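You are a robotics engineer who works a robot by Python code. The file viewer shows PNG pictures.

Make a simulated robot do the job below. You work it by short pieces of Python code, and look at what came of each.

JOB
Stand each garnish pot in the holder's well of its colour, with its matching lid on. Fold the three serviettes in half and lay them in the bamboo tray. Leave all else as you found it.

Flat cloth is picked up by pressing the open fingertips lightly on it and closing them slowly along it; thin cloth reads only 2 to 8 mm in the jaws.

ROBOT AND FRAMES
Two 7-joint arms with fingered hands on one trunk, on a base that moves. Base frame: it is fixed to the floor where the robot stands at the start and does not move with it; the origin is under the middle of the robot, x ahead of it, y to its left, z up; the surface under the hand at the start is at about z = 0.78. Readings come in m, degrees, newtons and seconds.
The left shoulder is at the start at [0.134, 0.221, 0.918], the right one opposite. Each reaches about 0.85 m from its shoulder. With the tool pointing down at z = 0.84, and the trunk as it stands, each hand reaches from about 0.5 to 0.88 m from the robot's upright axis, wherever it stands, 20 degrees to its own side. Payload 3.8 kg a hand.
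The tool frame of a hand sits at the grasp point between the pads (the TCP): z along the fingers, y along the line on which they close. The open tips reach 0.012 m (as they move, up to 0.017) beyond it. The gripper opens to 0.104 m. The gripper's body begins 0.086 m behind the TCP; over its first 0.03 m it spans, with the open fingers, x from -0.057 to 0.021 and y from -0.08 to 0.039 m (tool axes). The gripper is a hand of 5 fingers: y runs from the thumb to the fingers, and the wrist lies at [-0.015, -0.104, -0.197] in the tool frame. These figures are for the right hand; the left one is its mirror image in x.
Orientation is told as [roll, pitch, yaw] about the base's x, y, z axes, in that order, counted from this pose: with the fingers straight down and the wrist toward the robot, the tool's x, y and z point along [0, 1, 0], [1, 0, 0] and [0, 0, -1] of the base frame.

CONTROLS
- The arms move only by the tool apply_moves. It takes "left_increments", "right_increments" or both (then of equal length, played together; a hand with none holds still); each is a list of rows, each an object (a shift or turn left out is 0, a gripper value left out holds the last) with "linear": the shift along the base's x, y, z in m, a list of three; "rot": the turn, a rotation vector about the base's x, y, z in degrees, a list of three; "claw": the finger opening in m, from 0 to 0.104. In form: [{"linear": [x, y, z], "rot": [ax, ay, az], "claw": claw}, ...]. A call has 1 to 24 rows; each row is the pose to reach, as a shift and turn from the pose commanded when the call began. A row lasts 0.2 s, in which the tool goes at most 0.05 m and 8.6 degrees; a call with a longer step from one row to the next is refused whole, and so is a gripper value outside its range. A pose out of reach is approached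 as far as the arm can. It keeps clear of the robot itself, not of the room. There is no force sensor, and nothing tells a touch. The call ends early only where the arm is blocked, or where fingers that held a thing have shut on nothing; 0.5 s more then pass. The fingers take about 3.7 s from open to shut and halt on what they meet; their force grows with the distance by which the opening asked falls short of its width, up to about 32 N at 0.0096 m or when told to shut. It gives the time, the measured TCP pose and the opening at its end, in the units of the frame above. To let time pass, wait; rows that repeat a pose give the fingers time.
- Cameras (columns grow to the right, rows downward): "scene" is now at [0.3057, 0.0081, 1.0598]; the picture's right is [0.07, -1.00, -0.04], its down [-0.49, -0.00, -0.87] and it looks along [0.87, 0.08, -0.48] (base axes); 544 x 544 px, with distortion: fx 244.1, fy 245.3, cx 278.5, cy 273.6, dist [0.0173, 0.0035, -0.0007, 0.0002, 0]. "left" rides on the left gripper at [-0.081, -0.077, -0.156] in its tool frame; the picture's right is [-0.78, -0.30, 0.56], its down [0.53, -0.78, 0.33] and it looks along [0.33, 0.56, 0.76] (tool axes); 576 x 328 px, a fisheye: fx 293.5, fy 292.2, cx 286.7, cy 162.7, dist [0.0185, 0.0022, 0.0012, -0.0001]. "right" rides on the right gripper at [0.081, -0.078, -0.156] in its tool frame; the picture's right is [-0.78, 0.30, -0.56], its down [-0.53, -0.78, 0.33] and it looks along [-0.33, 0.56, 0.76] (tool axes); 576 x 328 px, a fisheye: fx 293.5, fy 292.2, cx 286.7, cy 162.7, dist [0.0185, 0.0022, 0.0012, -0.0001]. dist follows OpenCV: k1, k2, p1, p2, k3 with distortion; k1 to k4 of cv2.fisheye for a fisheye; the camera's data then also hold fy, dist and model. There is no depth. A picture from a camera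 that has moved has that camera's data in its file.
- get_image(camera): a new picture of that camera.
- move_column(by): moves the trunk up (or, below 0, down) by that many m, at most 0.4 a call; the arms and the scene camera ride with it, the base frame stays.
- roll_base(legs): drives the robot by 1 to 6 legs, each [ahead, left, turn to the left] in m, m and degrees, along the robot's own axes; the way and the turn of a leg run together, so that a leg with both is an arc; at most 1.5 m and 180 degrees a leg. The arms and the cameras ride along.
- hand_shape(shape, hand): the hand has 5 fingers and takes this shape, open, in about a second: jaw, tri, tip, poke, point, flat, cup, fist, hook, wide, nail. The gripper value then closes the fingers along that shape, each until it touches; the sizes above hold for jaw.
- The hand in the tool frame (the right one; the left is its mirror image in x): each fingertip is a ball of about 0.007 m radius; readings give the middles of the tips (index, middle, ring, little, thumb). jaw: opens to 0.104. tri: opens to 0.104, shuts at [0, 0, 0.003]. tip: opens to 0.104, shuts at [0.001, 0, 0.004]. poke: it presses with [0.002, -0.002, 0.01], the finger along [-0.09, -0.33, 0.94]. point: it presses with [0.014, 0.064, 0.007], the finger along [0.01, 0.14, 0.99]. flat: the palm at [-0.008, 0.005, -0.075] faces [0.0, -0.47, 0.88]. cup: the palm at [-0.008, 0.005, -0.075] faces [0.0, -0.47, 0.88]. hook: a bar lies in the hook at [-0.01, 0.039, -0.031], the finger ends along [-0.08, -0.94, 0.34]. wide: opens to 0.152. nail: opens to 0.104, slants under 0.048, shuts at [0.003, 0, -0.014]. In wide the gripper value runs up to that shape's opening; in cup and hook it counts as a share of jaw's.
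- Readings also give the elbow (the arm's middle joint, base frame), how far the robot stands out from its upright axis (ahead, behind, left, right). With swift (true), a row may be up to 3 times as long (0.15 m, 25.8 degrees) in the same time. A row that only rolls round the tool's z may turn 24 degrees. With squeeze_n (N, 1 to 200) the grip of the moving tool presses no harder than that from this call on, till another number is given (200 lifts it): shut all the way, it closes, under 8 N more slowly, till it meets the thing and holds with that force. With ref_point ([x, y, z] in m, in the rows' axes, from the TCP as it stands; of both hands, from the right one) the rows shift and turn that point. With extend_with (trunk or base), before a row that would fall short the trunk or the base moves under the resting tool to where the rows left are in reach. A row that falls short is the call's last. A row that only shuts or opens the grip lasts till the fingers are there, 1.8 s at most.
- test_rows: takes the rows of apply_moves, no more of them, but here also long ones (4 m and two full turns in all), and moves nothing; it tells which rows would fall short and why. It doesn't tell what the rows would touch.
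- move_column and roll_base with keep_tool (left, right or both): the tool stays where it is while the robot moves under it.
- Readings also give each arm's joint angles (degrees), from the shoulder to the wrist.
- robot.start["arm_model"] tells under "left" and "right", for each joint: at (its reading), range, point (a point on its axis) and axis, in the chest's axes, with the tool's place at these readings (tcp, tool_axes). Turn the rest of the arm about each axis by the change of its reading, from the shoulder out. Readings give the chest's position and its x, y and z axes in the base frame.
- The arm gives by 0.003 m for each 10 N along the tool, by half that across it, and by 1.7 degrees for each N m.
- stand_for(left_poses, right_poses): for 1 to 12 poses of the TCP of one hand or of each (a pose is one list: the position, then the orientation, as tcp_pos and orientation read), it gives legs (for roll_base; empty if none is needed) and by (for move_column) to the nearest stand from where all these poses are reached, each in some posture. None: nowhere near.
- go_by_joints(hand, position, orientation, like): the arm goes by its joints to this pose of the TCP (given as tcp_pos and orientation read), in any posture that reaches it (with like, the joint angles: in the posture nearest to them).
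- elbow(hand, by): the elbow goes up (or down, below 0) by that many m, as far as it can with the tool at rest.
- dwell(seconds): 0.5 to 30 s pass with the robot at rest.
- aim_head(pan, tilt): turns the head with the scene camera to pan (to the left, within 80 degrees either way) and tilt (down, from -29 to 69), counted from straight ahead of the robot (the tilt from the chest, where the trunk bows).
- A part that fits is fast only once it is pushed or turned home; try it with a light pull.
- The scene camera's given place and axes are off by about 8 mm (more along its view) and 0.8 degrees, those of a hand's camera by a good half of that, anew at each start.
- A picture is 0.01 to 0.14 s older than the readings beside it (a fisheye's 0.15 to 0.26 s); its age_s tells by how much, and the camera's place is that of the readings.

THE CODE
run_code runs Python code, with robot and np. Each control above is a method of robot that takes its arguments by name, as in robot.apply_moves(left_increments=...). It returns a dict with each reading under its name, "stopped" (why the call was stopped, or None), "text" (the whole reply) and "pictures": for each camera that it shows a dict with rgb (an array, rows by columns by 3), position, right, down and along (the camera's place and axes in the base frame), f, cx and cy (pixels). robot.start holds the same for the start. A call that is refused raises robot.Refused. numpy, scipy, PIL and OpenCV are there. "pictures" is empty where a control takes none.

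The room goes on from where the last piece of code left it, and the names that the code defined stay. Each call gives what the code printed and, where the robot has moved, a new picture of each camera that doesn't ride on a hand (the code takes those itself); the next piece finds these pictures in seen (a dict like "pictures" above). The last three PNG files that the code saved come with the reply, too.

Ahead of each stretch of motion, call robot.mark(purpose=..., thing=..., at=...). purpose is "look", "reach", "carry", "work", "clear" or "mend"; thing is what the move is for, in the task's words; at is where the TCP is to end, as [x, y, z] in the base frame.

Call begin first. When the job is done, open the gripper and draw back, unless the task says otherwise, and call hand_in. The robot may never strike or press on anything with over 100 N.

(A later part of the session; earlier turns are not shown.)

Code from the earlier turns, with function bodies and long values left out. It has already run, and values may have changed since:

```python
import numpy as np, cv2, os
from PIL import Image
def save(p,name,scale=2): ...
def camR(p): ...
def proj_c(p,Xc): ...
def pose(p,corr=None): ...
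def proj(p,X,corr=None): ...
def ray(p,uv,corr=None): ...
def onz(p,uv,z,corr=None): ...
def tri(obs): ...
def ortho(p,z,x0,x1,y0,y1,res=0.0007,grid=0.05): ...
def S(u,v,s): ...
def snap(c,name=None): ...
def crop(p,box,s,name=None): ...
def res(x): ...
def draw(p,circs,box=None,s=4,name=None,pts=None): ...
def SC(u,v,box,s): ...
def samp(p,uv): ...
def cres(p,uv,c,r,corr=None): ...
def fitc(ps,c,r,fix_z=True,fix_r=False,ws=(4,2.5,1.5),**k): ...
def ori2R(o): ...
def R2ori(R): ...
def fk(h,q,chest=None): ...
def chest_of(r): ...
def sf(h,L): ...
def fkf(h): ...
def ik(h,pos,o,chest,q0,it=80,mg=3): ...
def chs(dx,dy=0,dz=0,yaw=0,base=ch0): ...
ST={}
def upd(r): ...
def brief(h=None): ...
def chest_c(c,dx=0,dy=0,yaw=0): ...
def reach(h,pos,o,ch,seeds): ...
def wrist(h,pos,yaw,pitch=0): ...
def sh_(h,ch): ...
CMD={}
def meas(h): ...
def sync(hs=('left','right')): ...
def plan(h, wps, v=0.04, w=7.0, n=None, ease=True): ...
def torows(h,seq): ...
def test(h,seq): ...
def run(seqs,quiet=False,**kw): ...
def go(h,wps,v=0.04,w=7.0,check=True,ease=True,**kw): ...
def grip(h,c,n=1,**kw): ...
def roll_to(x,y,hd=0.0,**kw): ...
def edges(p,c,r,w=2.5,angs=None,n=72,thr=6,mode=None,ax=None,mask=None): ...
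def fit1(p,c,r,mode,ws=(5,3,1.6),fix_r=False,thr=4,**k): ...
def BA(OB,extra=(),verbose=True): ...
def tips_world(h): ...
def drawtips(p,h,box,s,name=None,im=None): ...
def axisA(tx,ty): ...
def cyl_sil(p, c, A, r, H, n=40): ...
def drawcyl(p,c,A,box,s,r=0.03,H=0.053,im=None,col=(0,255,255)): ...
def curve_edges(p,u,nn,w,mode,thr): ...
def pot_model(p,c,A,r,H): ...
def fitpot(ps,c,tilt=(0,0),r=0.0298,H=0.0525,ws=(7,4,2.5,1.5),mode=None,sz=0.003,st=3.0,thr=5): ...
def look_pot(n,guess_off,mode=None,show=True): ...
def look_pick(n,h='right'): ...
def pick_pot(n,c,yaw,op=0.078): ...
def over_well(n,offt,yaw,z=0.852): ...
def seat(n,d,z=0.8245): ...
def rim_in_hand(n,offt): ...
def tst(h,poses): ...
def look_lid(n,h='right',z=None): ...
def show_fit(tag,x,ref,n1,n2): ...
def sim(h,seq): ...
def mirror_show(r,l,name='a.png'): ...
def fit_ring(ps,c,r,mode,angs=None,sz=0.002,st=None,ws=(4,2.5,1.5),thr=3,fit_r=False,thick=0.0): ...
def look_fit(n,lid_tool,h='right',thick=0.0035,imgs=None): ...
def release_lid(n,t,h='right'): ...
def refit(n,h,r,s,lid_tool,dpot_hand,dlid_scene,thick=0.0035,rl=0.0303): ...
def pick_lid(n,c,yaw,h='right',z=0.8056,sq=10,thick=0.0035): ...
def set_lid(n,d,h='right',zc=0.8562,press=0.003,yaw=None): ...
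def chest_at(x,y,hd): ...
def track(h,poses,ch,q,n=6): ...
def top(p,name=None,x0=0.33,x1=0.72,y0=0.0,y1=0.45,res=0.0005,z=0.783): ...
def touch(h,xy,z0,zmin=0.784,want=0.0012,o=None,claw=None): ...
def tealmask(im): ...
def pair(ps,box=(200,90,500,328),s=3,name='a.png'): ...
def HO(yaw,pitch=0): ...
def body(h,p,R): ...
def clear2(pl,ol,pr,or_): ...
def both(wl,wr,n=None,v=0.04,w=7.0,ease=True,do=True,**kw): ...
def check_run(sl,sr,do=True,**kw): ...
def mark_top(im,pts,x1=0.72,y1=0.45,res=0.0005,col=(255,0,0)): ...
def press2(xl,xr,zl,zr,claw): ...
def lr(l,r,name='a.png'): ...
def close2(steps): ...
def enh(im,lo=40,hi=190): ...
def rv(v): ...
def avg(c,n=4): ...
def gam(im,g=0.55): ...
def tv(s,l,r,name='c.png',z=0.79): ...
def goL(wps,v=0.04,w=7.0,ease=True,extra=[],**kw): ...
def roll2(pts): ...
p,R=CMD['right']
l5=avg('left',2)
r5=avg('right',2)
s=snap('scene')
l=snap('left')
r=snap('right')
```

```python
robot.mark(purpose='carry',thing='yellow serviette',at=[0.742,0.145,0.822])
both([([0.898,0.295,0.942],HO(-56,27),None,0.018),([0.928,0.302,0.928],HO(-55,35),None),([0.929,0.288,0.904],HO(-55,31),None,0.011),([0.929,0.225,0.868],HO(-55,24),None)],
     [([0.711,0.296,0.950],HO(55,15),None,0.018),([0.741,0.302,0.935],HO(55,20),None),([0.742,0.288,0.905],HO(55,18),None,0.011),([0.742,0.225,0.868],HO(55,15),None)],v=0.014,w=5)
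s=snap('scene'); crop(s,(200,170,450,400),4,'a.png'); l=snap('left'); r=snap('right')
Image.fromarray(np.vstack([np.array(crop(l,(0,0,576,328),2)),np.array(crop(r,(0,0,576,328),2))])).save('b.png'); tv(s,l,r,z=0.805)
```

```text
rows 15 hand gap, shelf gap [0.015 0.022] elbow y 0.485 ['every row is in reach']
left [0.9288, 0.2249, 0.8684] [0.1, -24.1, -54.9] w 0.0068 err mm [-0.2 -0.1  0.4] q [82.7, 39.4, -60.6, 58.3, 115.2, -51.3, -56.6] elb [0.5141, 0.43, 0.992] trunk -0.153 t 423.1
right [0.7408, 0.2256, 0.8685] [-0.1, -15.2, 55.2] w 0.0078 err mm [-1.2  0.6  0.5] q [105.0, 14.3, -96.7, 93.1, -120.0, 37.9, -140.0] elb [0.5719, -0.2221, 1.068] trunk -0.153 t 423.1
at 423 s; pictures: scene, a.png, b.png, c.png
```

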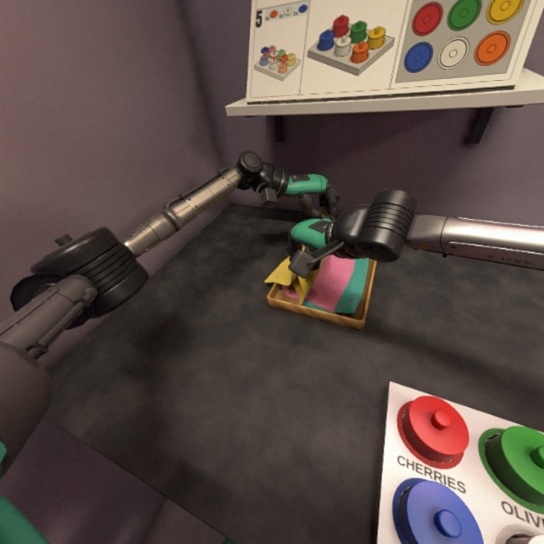

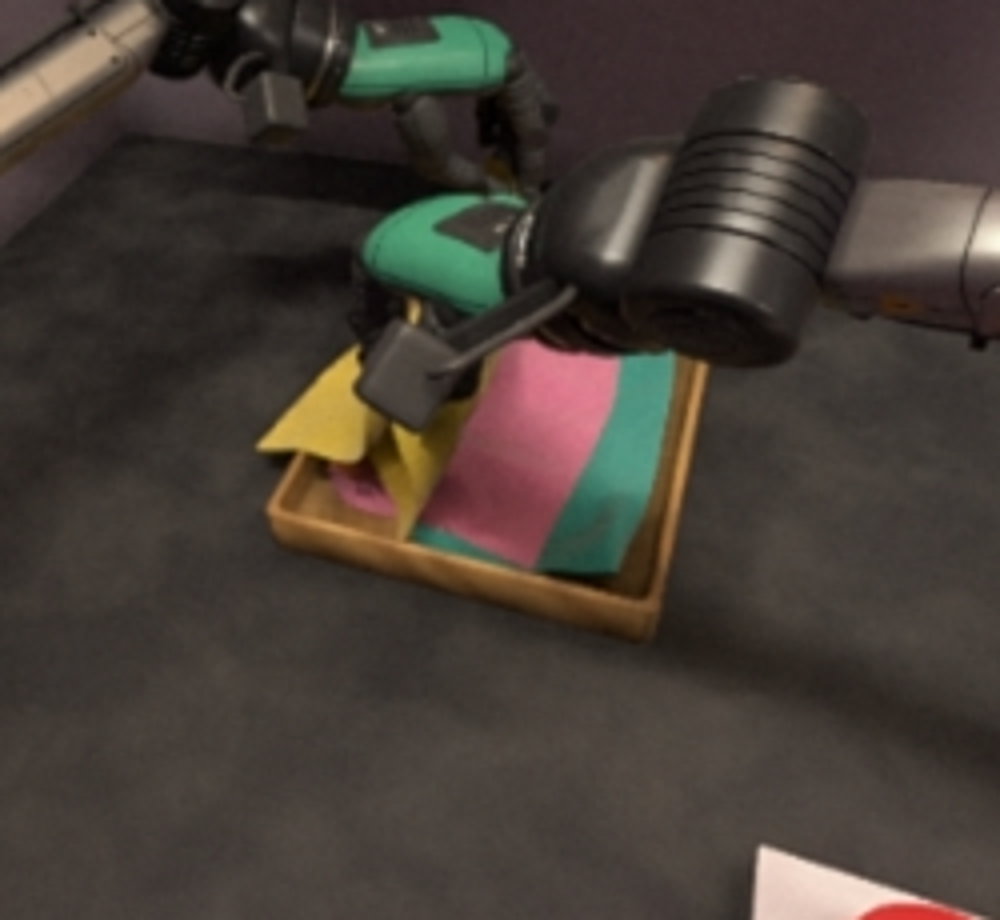

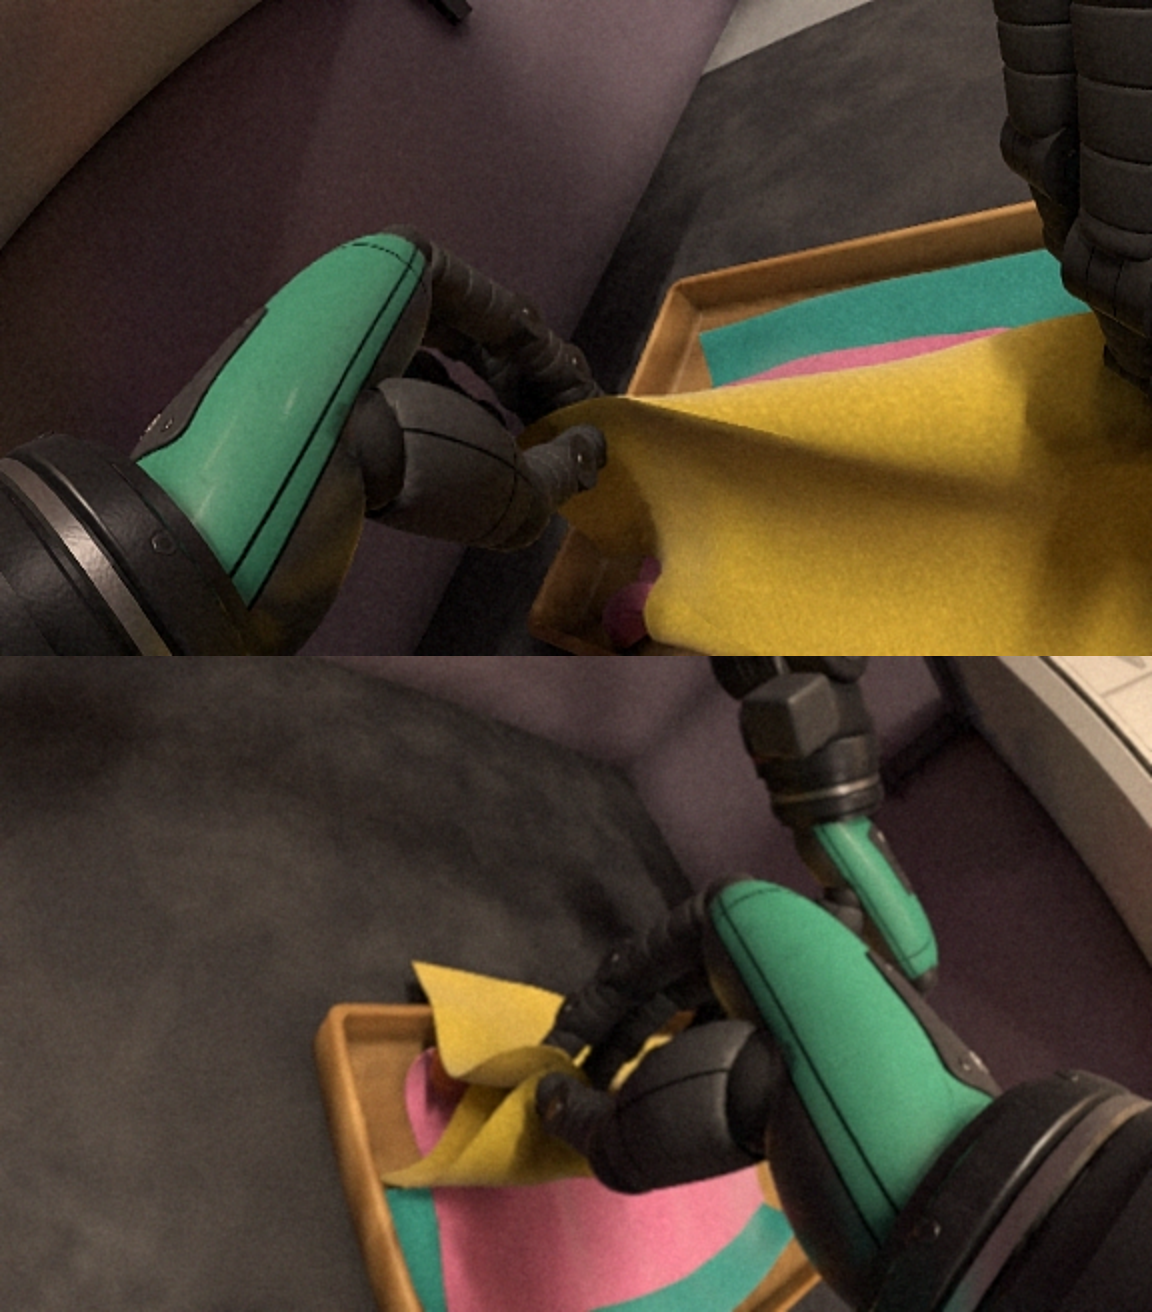

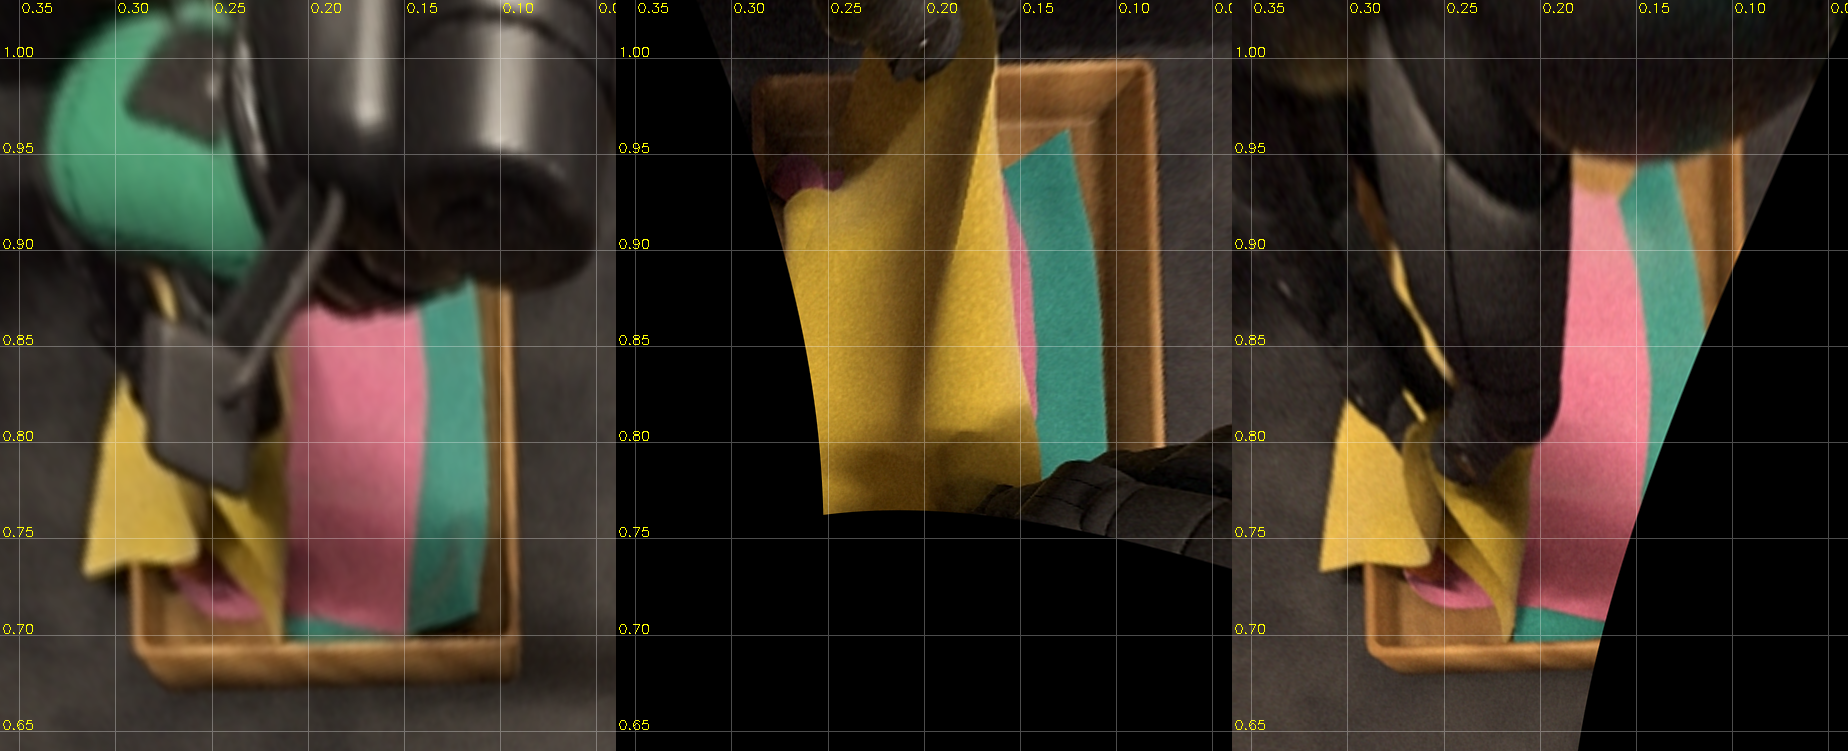

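```python
P=np.array(ST['right_tcp_pos'])
for nm,a,b in(('NR',(300,305.25),(191.5,263.5)),('NL',(264,282.25),(206,152.5))):
    X,e=tri([(s,a),(r,b)]); print(nm,X,e,np.linalg.norm(X-P))
r=avg('right',6); l=avg('left',4); s=avg('scene',6)
Image.fromarray(gam(crop(r,(170,130,350,290),7),0.7)).save('a.png'); Image.fromarray(gam(crop(l,(230,170,420,328),6),0.6)).save('b.png'); Image.fromarray(gam(crop(s,(255,245,335,320),12),0.7)).save('c.png')
```

```text
NR [0.7008 0.2175 0.7967] [[-0.1, -0.0], [0.2, 0.3]] 0.08260264849088561
NL [0.7409 0.3222 0.7928] [[-0.1, -0.3], [-0.4, 0.7]] 0.12266781453618554
at 423 s; pictures: a.png, b.png, c.png
```

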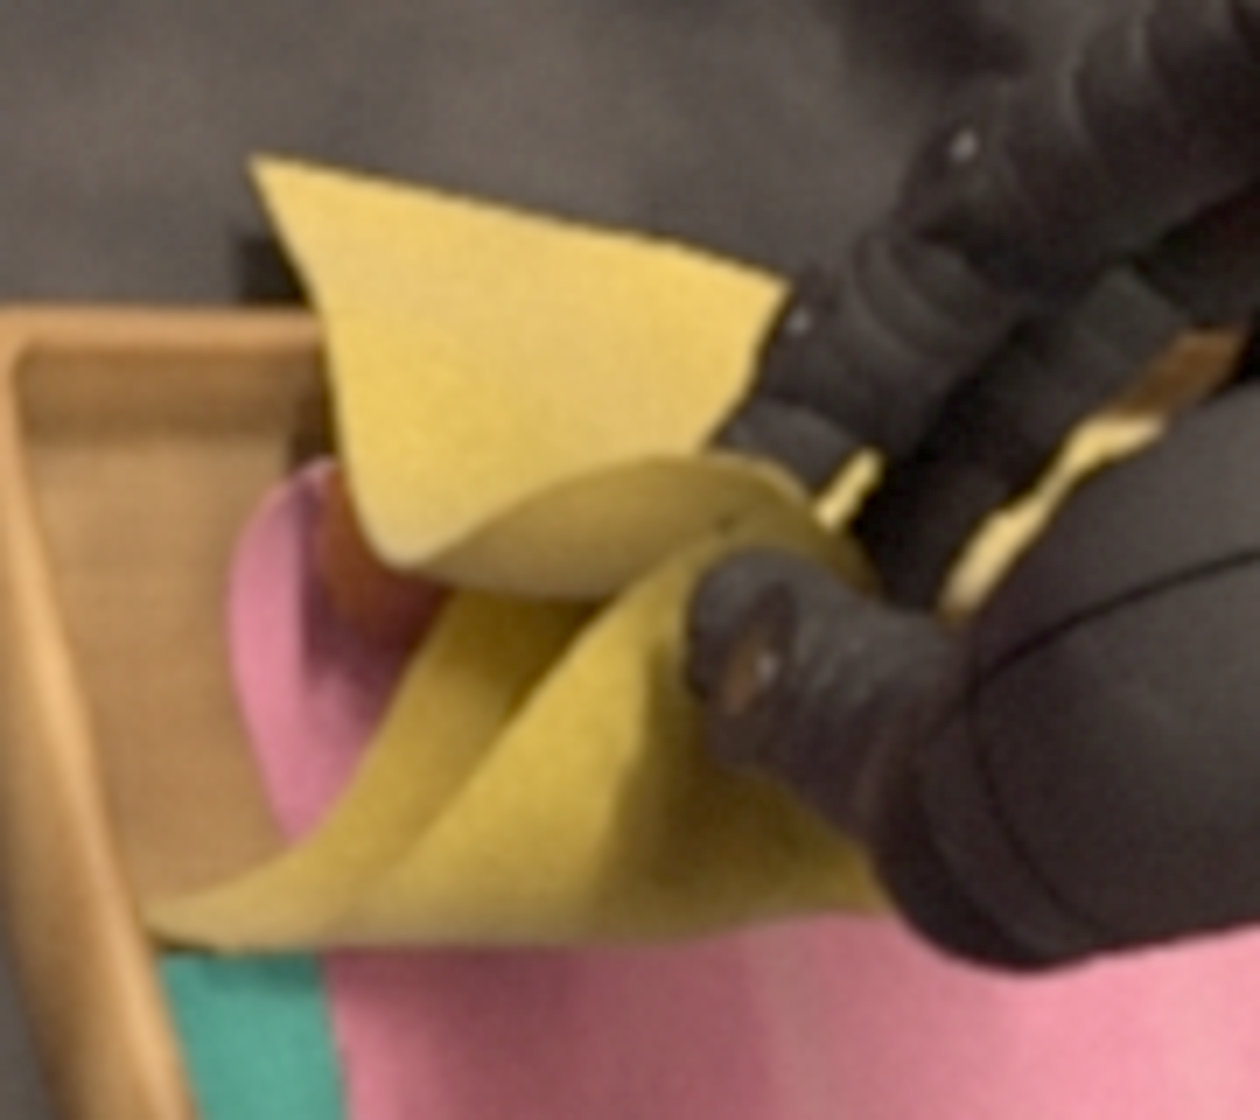

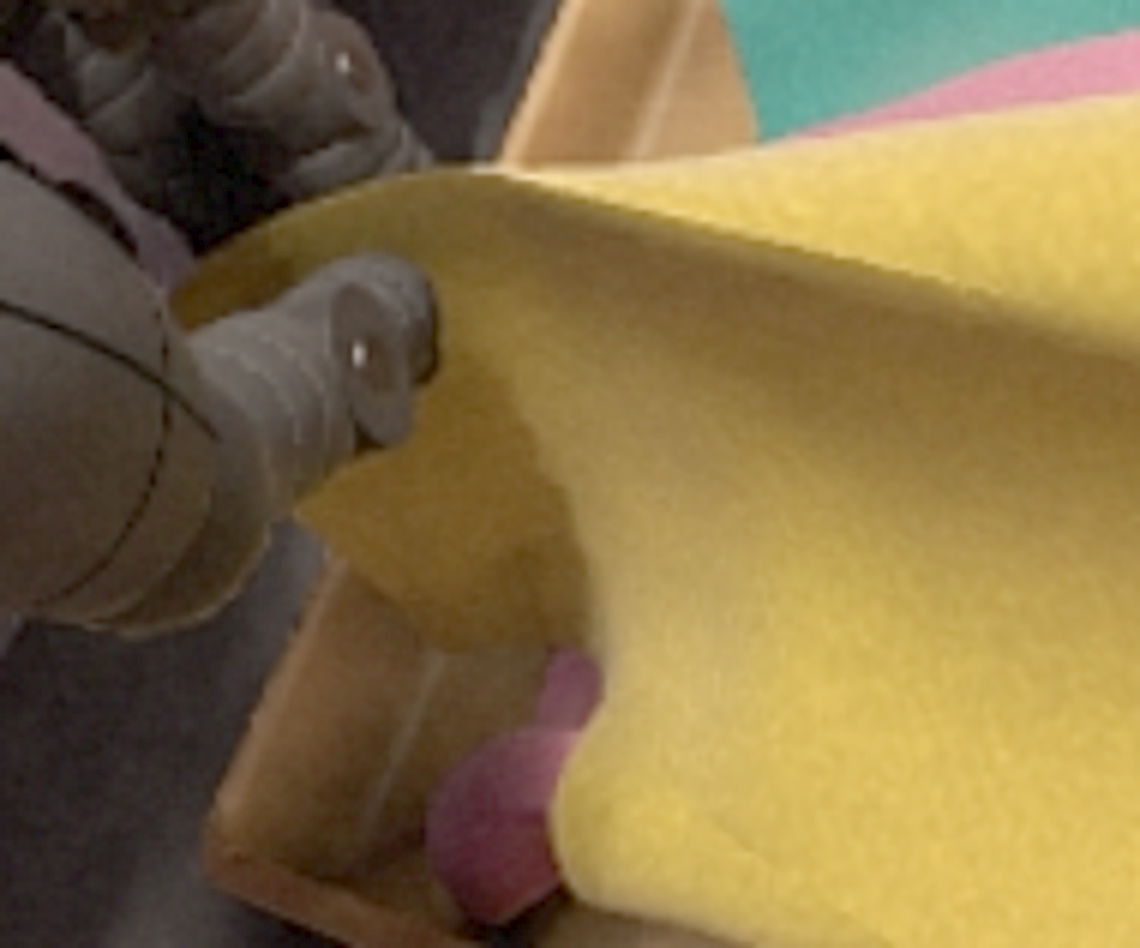

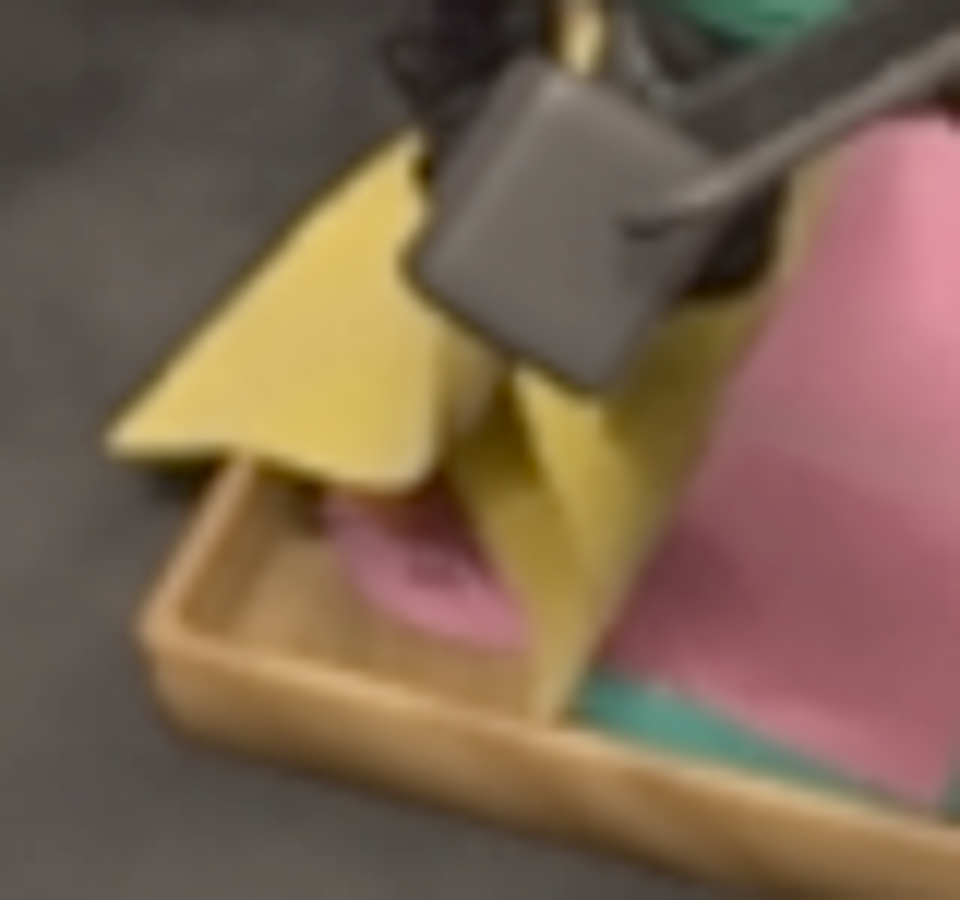

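```python
print({k:(v if k!='rgb' else None) for k,v in s.items() if k not in('rd',)}.keys())
sn=dict(s); sn['position']=np.array(s['position'])-(np.array([0.2446,0.0441,1.0756])-[0.0839,-0.0432,1.0746])
print('check',onz(sn,(268,361),0.783),onz(sn,(272,367),0.783))
NR=onz(sn,(257.5,361),0.783); NL=onz(r5,(244.1,94.4),0.781); P=np.array([0.4348,0.2475,0.809])
print(NR,NL,np.linalg.norm(NR-P),np.linalg.norm(NL-P))
FR=onz(l5,(200+217/3.2,90+171/3.2),0.778); FL=onz(l5,(200+266/3.2,90+703/3.2),0.778); P=np.array([0.6152,0.2715,0.808]); print(FR,FL,np.linalg.norm(FR-P),np.linalg.norm(FL-P))
Image.fromarray(np.hstack([top(l5,z=0.778),top(r5,z=0.781)])).save('a.png')
```

```text
dict_keys(['position', 'right', 'down', 'along', 'f', 'cx', 'cy', 'fy', 'dist', 'model', 'age_s', 'rgb', 'cam'])
check [0.4119 0.1431 0.783 ] [0.4046 0.1317 0.783 ]
[0.4051 0.1608 0.783 ] [0.3988 0.3483 0.781 ] 0.09529381884286961 0.11066708331517904
[0.6544 0.1852 0.778 ] [0.6491 0.3329 0.778 ] 0.09941684121895876 0.07626418212994608
at 423 s; pictures: a.png
```

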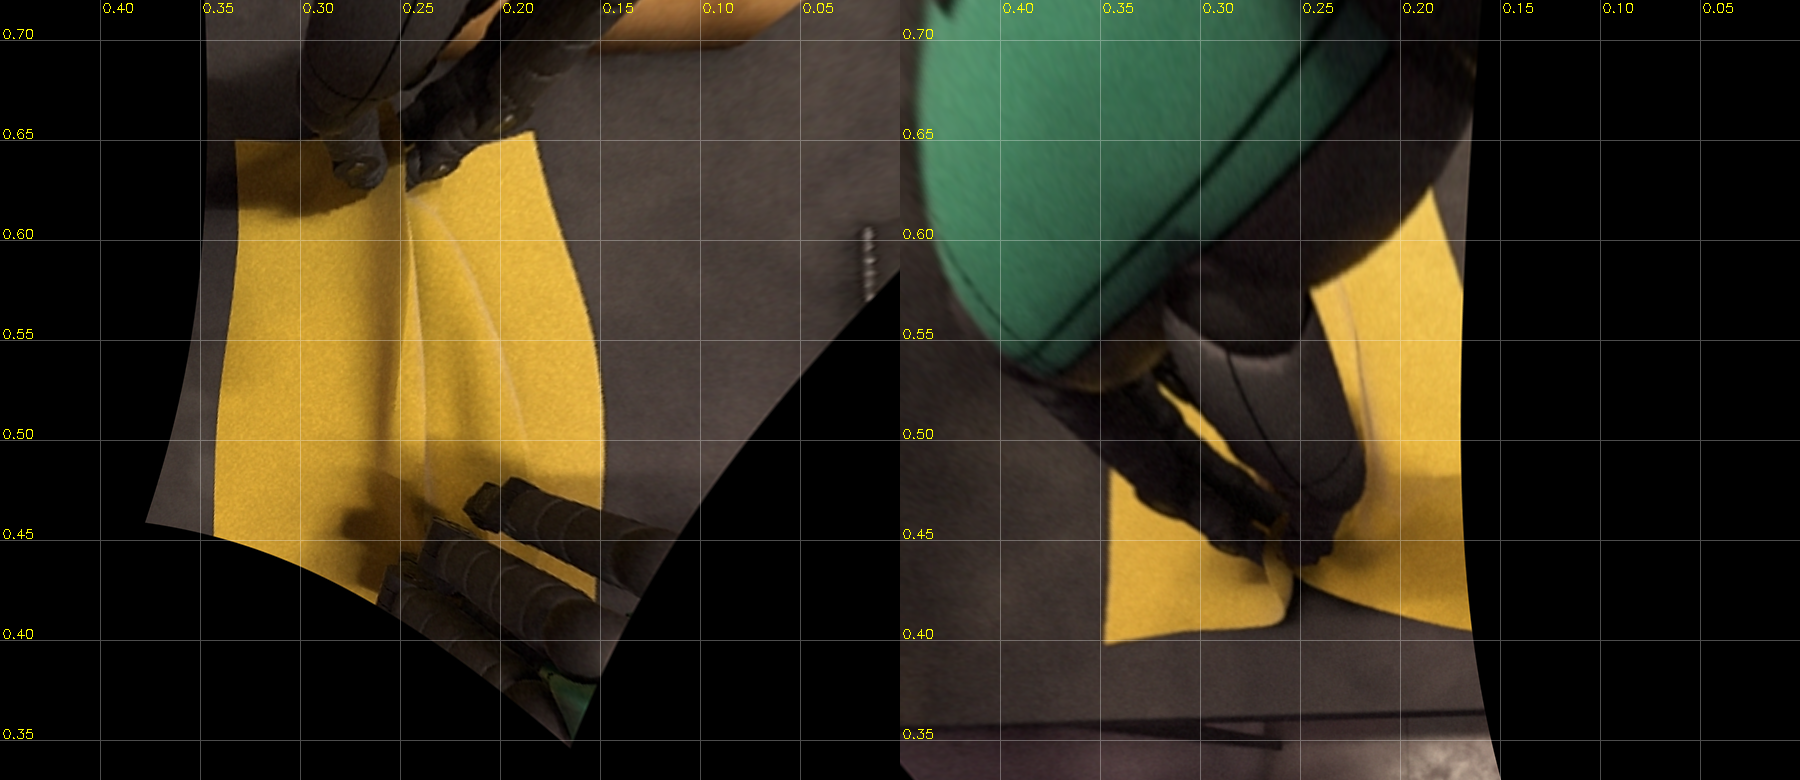

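```python
robot.mark(purpose='carry',thing='yellow serviette',at=[0.741,0.137,0.822])
both([([0.927,0.200,0.845],HO(-55,19),None),([0.923,0.179,0.822],HO(-55,13),None)],
     [([0.742,0.178,0.845],HO(55,12),None),([0.741,0.137,0.822],HO(55,10),None)],v=0.012,w=5)
s=avg('scene',3); crop(s,(240,200,400,340),6,'a.png'); l=avg('left',2); r=avg('right',2)
Image.fromarray(np.vstack([np.array(crop(l,(0,0,576,328),2)),np.array(crop(r,(0,0,576,328),2))])).save('b.png'); tv(s,l,r,z=0.805)
```

```text
rows 10 hand gap, shelf gap [0.027 0.043] elbow y 0.436 ['every row is in reach']
left [0.9222, 0.1782, 0.8226] [0.1, -13.3, -55.1] w 0.0068 err mm [-0.8 -0.8  0.6] q [85.6, 32.9, -68.5, 56.9, 104.6, -51.1, -45.8] elb [0.5341, 0.4001, 0.9949] trunk -0.153 t 425.6
right [0.7398, 0.1369, 0.8224] [0.1, -10.3, 55.2] w 0.0077 err mm [-1.2 -0.1  0.4] q [103.7, 27.3, -100.8, 100.9, -115.5, 35.9, -148.0] elb [0.555, -0.286, 1.0602] trunk -0.153 t 425.6
at 426 s; pictures: scene, a.png, b.png, c.png
```

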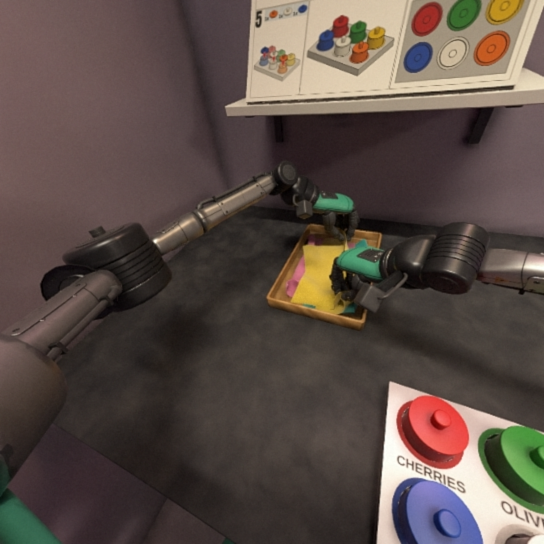

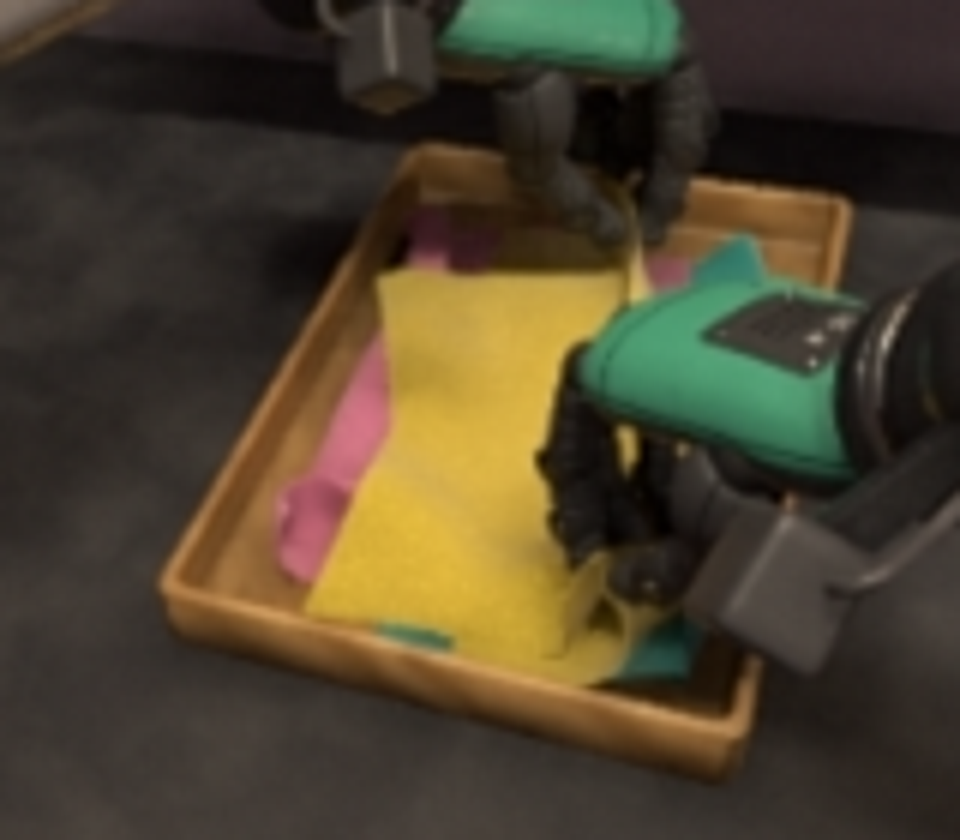

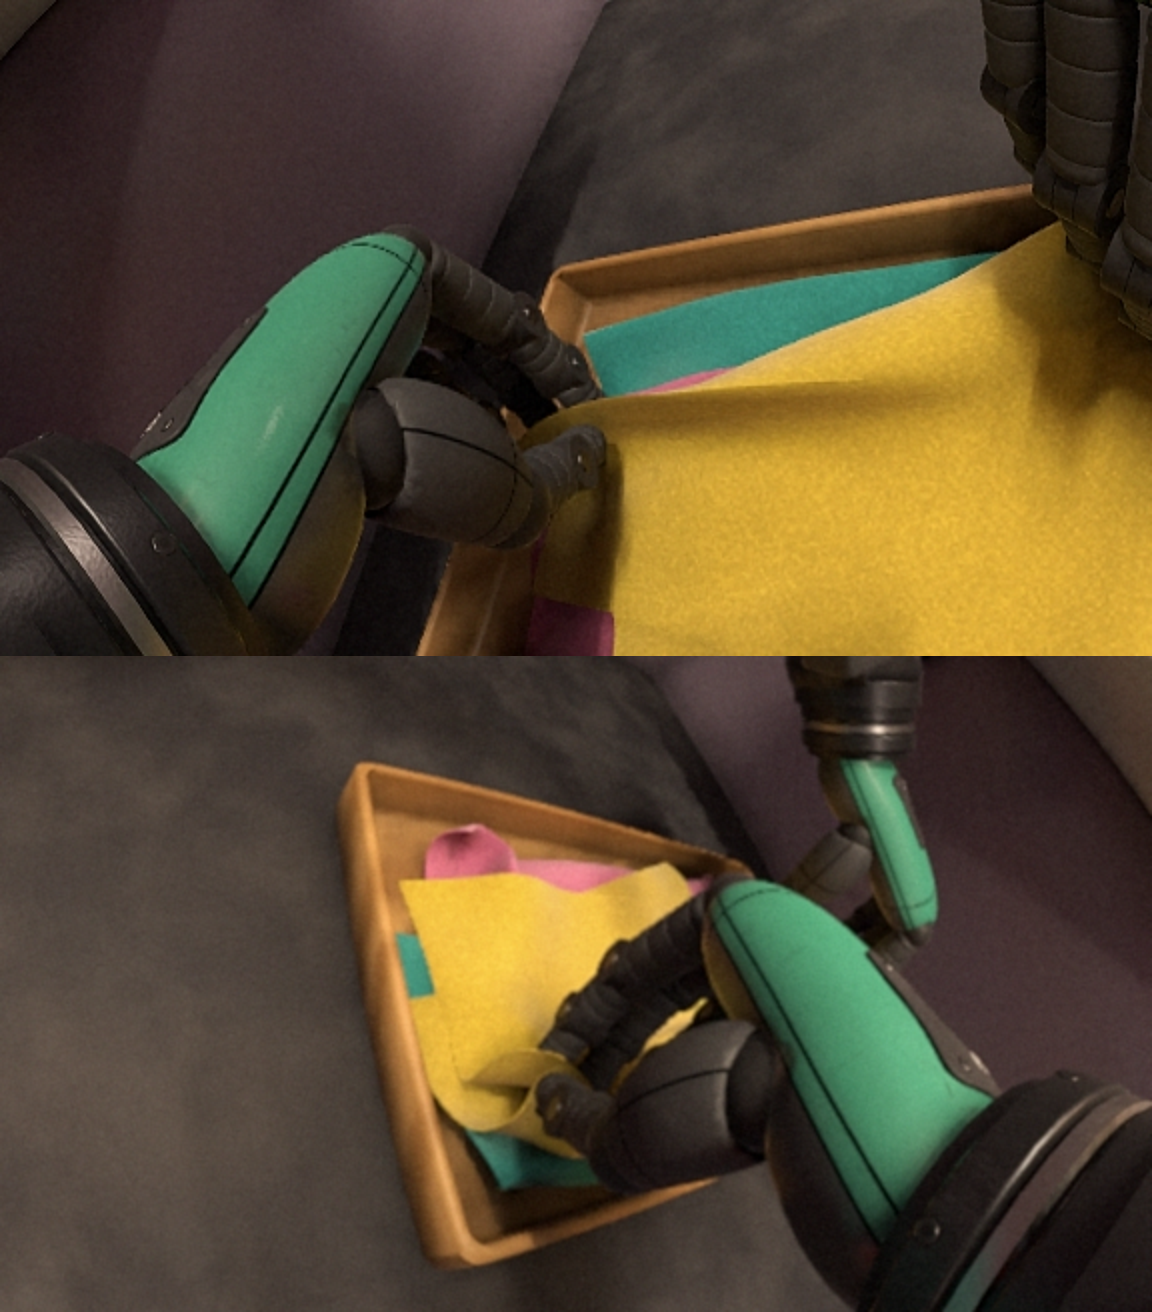

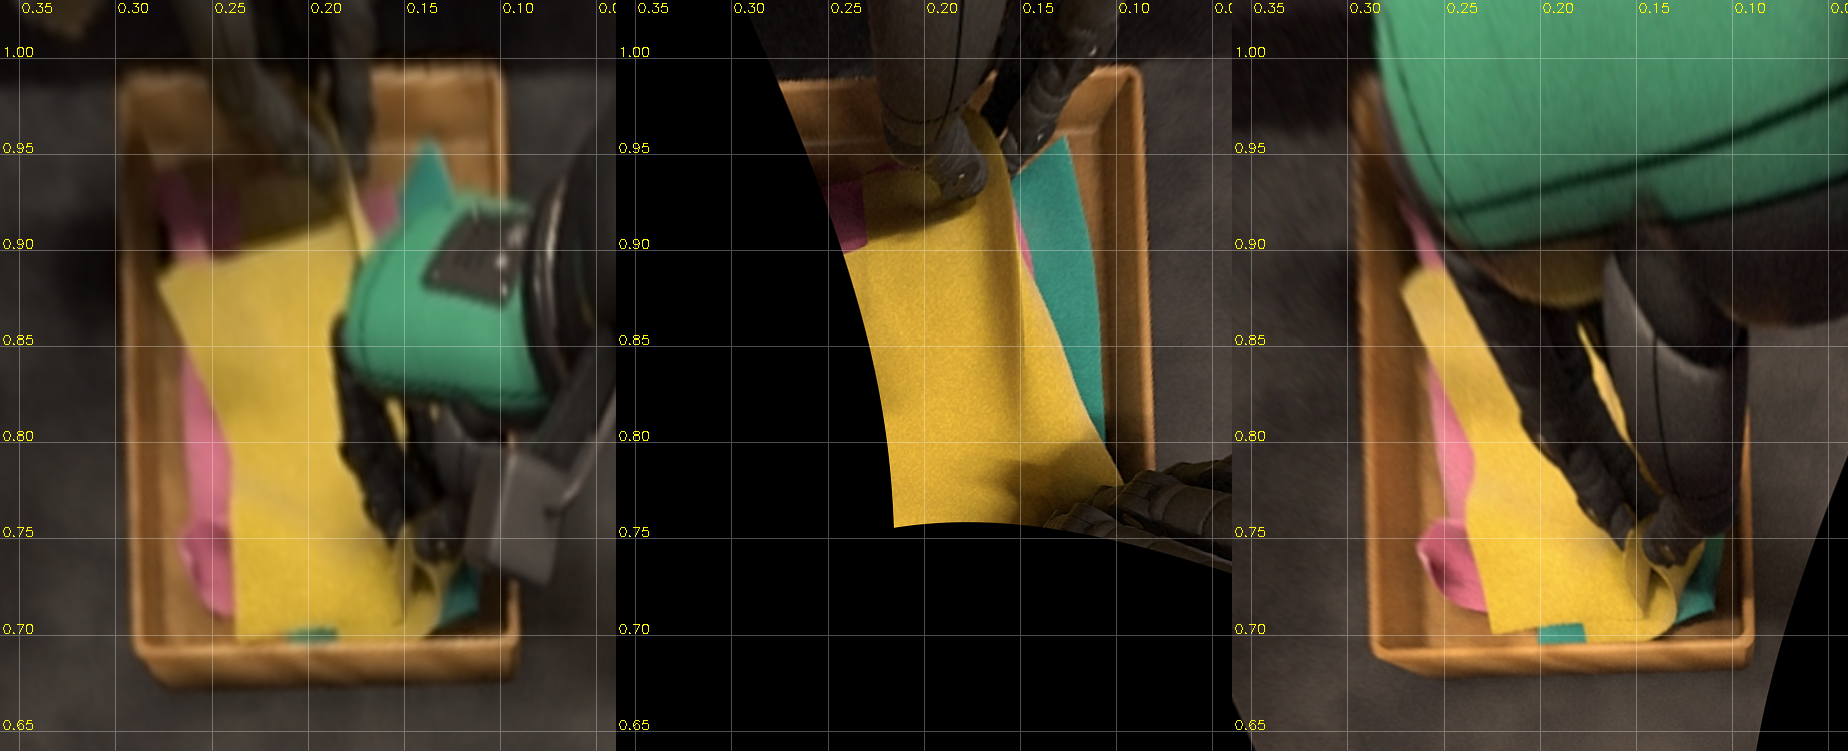

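```python
robot.mark(purpose='mend',thing='yellow serviette',at=[0.754,0.27,0.853])
WL=[([0.927,0.205,0.865],HO(-55,24),None,0.016),([0.93,0.25,0.922],HO(-55,35),None,0.018),([0.935,0.325,0.918],HO(-55,34),None,0.018),([0.939,0.328,0.880],HO(-55,27),None,0.012),([0.940,0.275,0.850],HO(-55,21),None)]
WR=[([0.743,0.180,0.868],HO(55,14),None,0.016),([0.744,0.24,0.935],HO(55,19),None,0.018),([0.749,0.328,0.930],HO(55,20),None,0.018),([0.753,0.330,0.884],HO(55,17),None,0.012),([0.754,0.270,0.852],HO(55,14),None)]
sl,sr=both(WL,WR,v=0.014,w=5,do=False)
print([round(max(body('left',x[0],x[1])[0][:,1]+body('left',x[0],x[1])[1]),3) for x in sl])
print([round(np.linalg.norm(a[0]-b[0]),3) for a,b in zip(sl,sr)])
```

```text
rows 24 hand gap, shelf gap [0.023 0.037] elbow y 0.46 ['every row is in reach']
[np.float64(0.376), np.float64(0.389), np.float64(0.403), np.float64(0.415), np.float64(0.429), np.float64(0.442), np.float64(0.456), np.float64(0.469), np.float64(0.481), np.float64(0.494), np.float64(0.512), np.float64(0.531), np.float64(0.547), np.float64(0.556), np.float64(0.556), np.float64(0.555), np.float64(0.551), np.float64(0.548), np.float64(0.544), np.float64(0.535), np.float64(0.523), np.float64(0.508), np.float64(0.491), np.float64(0.483)]
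[np.float64(0.187), np.float64(0.186), np.float64(0.186), np.float64(0.186), np.float64(0.186), np.float64(0.186), np.float64(0.186), np.float64(0.187), np.float64(0.187), np.float64(0.187), np.float64(0.187), np.float64(0.187), np.float64(0.187), np.float64(0.187), np.float64(0.187), np.float64(0.187), np.float64(0.187), np.float64(0.186), np.float64(0.186), np.float64(0.186), np.float64(0.186), np.float64(0.186), np.float64(0.186), np.float64(0.186)]
at 426 s; pictures: scene
```

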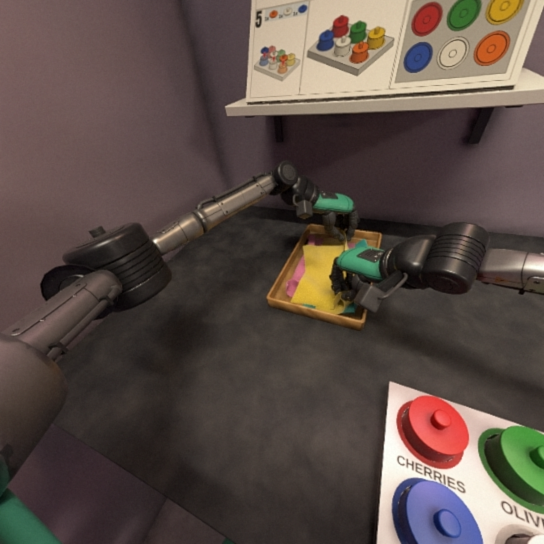

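```python
check_run(sl,sr)
s=avg('scene',3); crop(s,(220,200,400,340),6,'a.png'); l=avg('left',2); r=avg('right',2)
Image.fromarray(np.vstack([np.array(crop(l,(0,0,576,328),2)),np.array(crop(r,(0,0,576,328),2))])).save('b.png'); tv(s,l,r,z=0.805)
```

```text
rows 24 hand gap, shelf gap [0.023 0.037] elbow y 0.46 ['every row is in reach']
left [0.9392, 0.2747, 0.8506] [0.2, -21.0, -55.1] w 0.0068 err mm [-0.8 -0.3  0.6] q [84.8, 36.1, -59.7, 44.3, 116.4, -58.9, -65.5] elb [0.5252, 0.4162, 1.0] trunk -0.153 t 430.8
right [0.7531, 0.2696, 0.852] [-0.1, -14.0, 55.1] w 0.0077 err mm [-0.9 -0.4  0. ] q [102.4, 4.4, -96.4, 80.9, -117.9, 37.6, -143.7] elb [0.575, -0.171, 1.0571] trunk -0.153 t 430.8
at 431 s; pictures: scene, a.png, b.png, c.png
```

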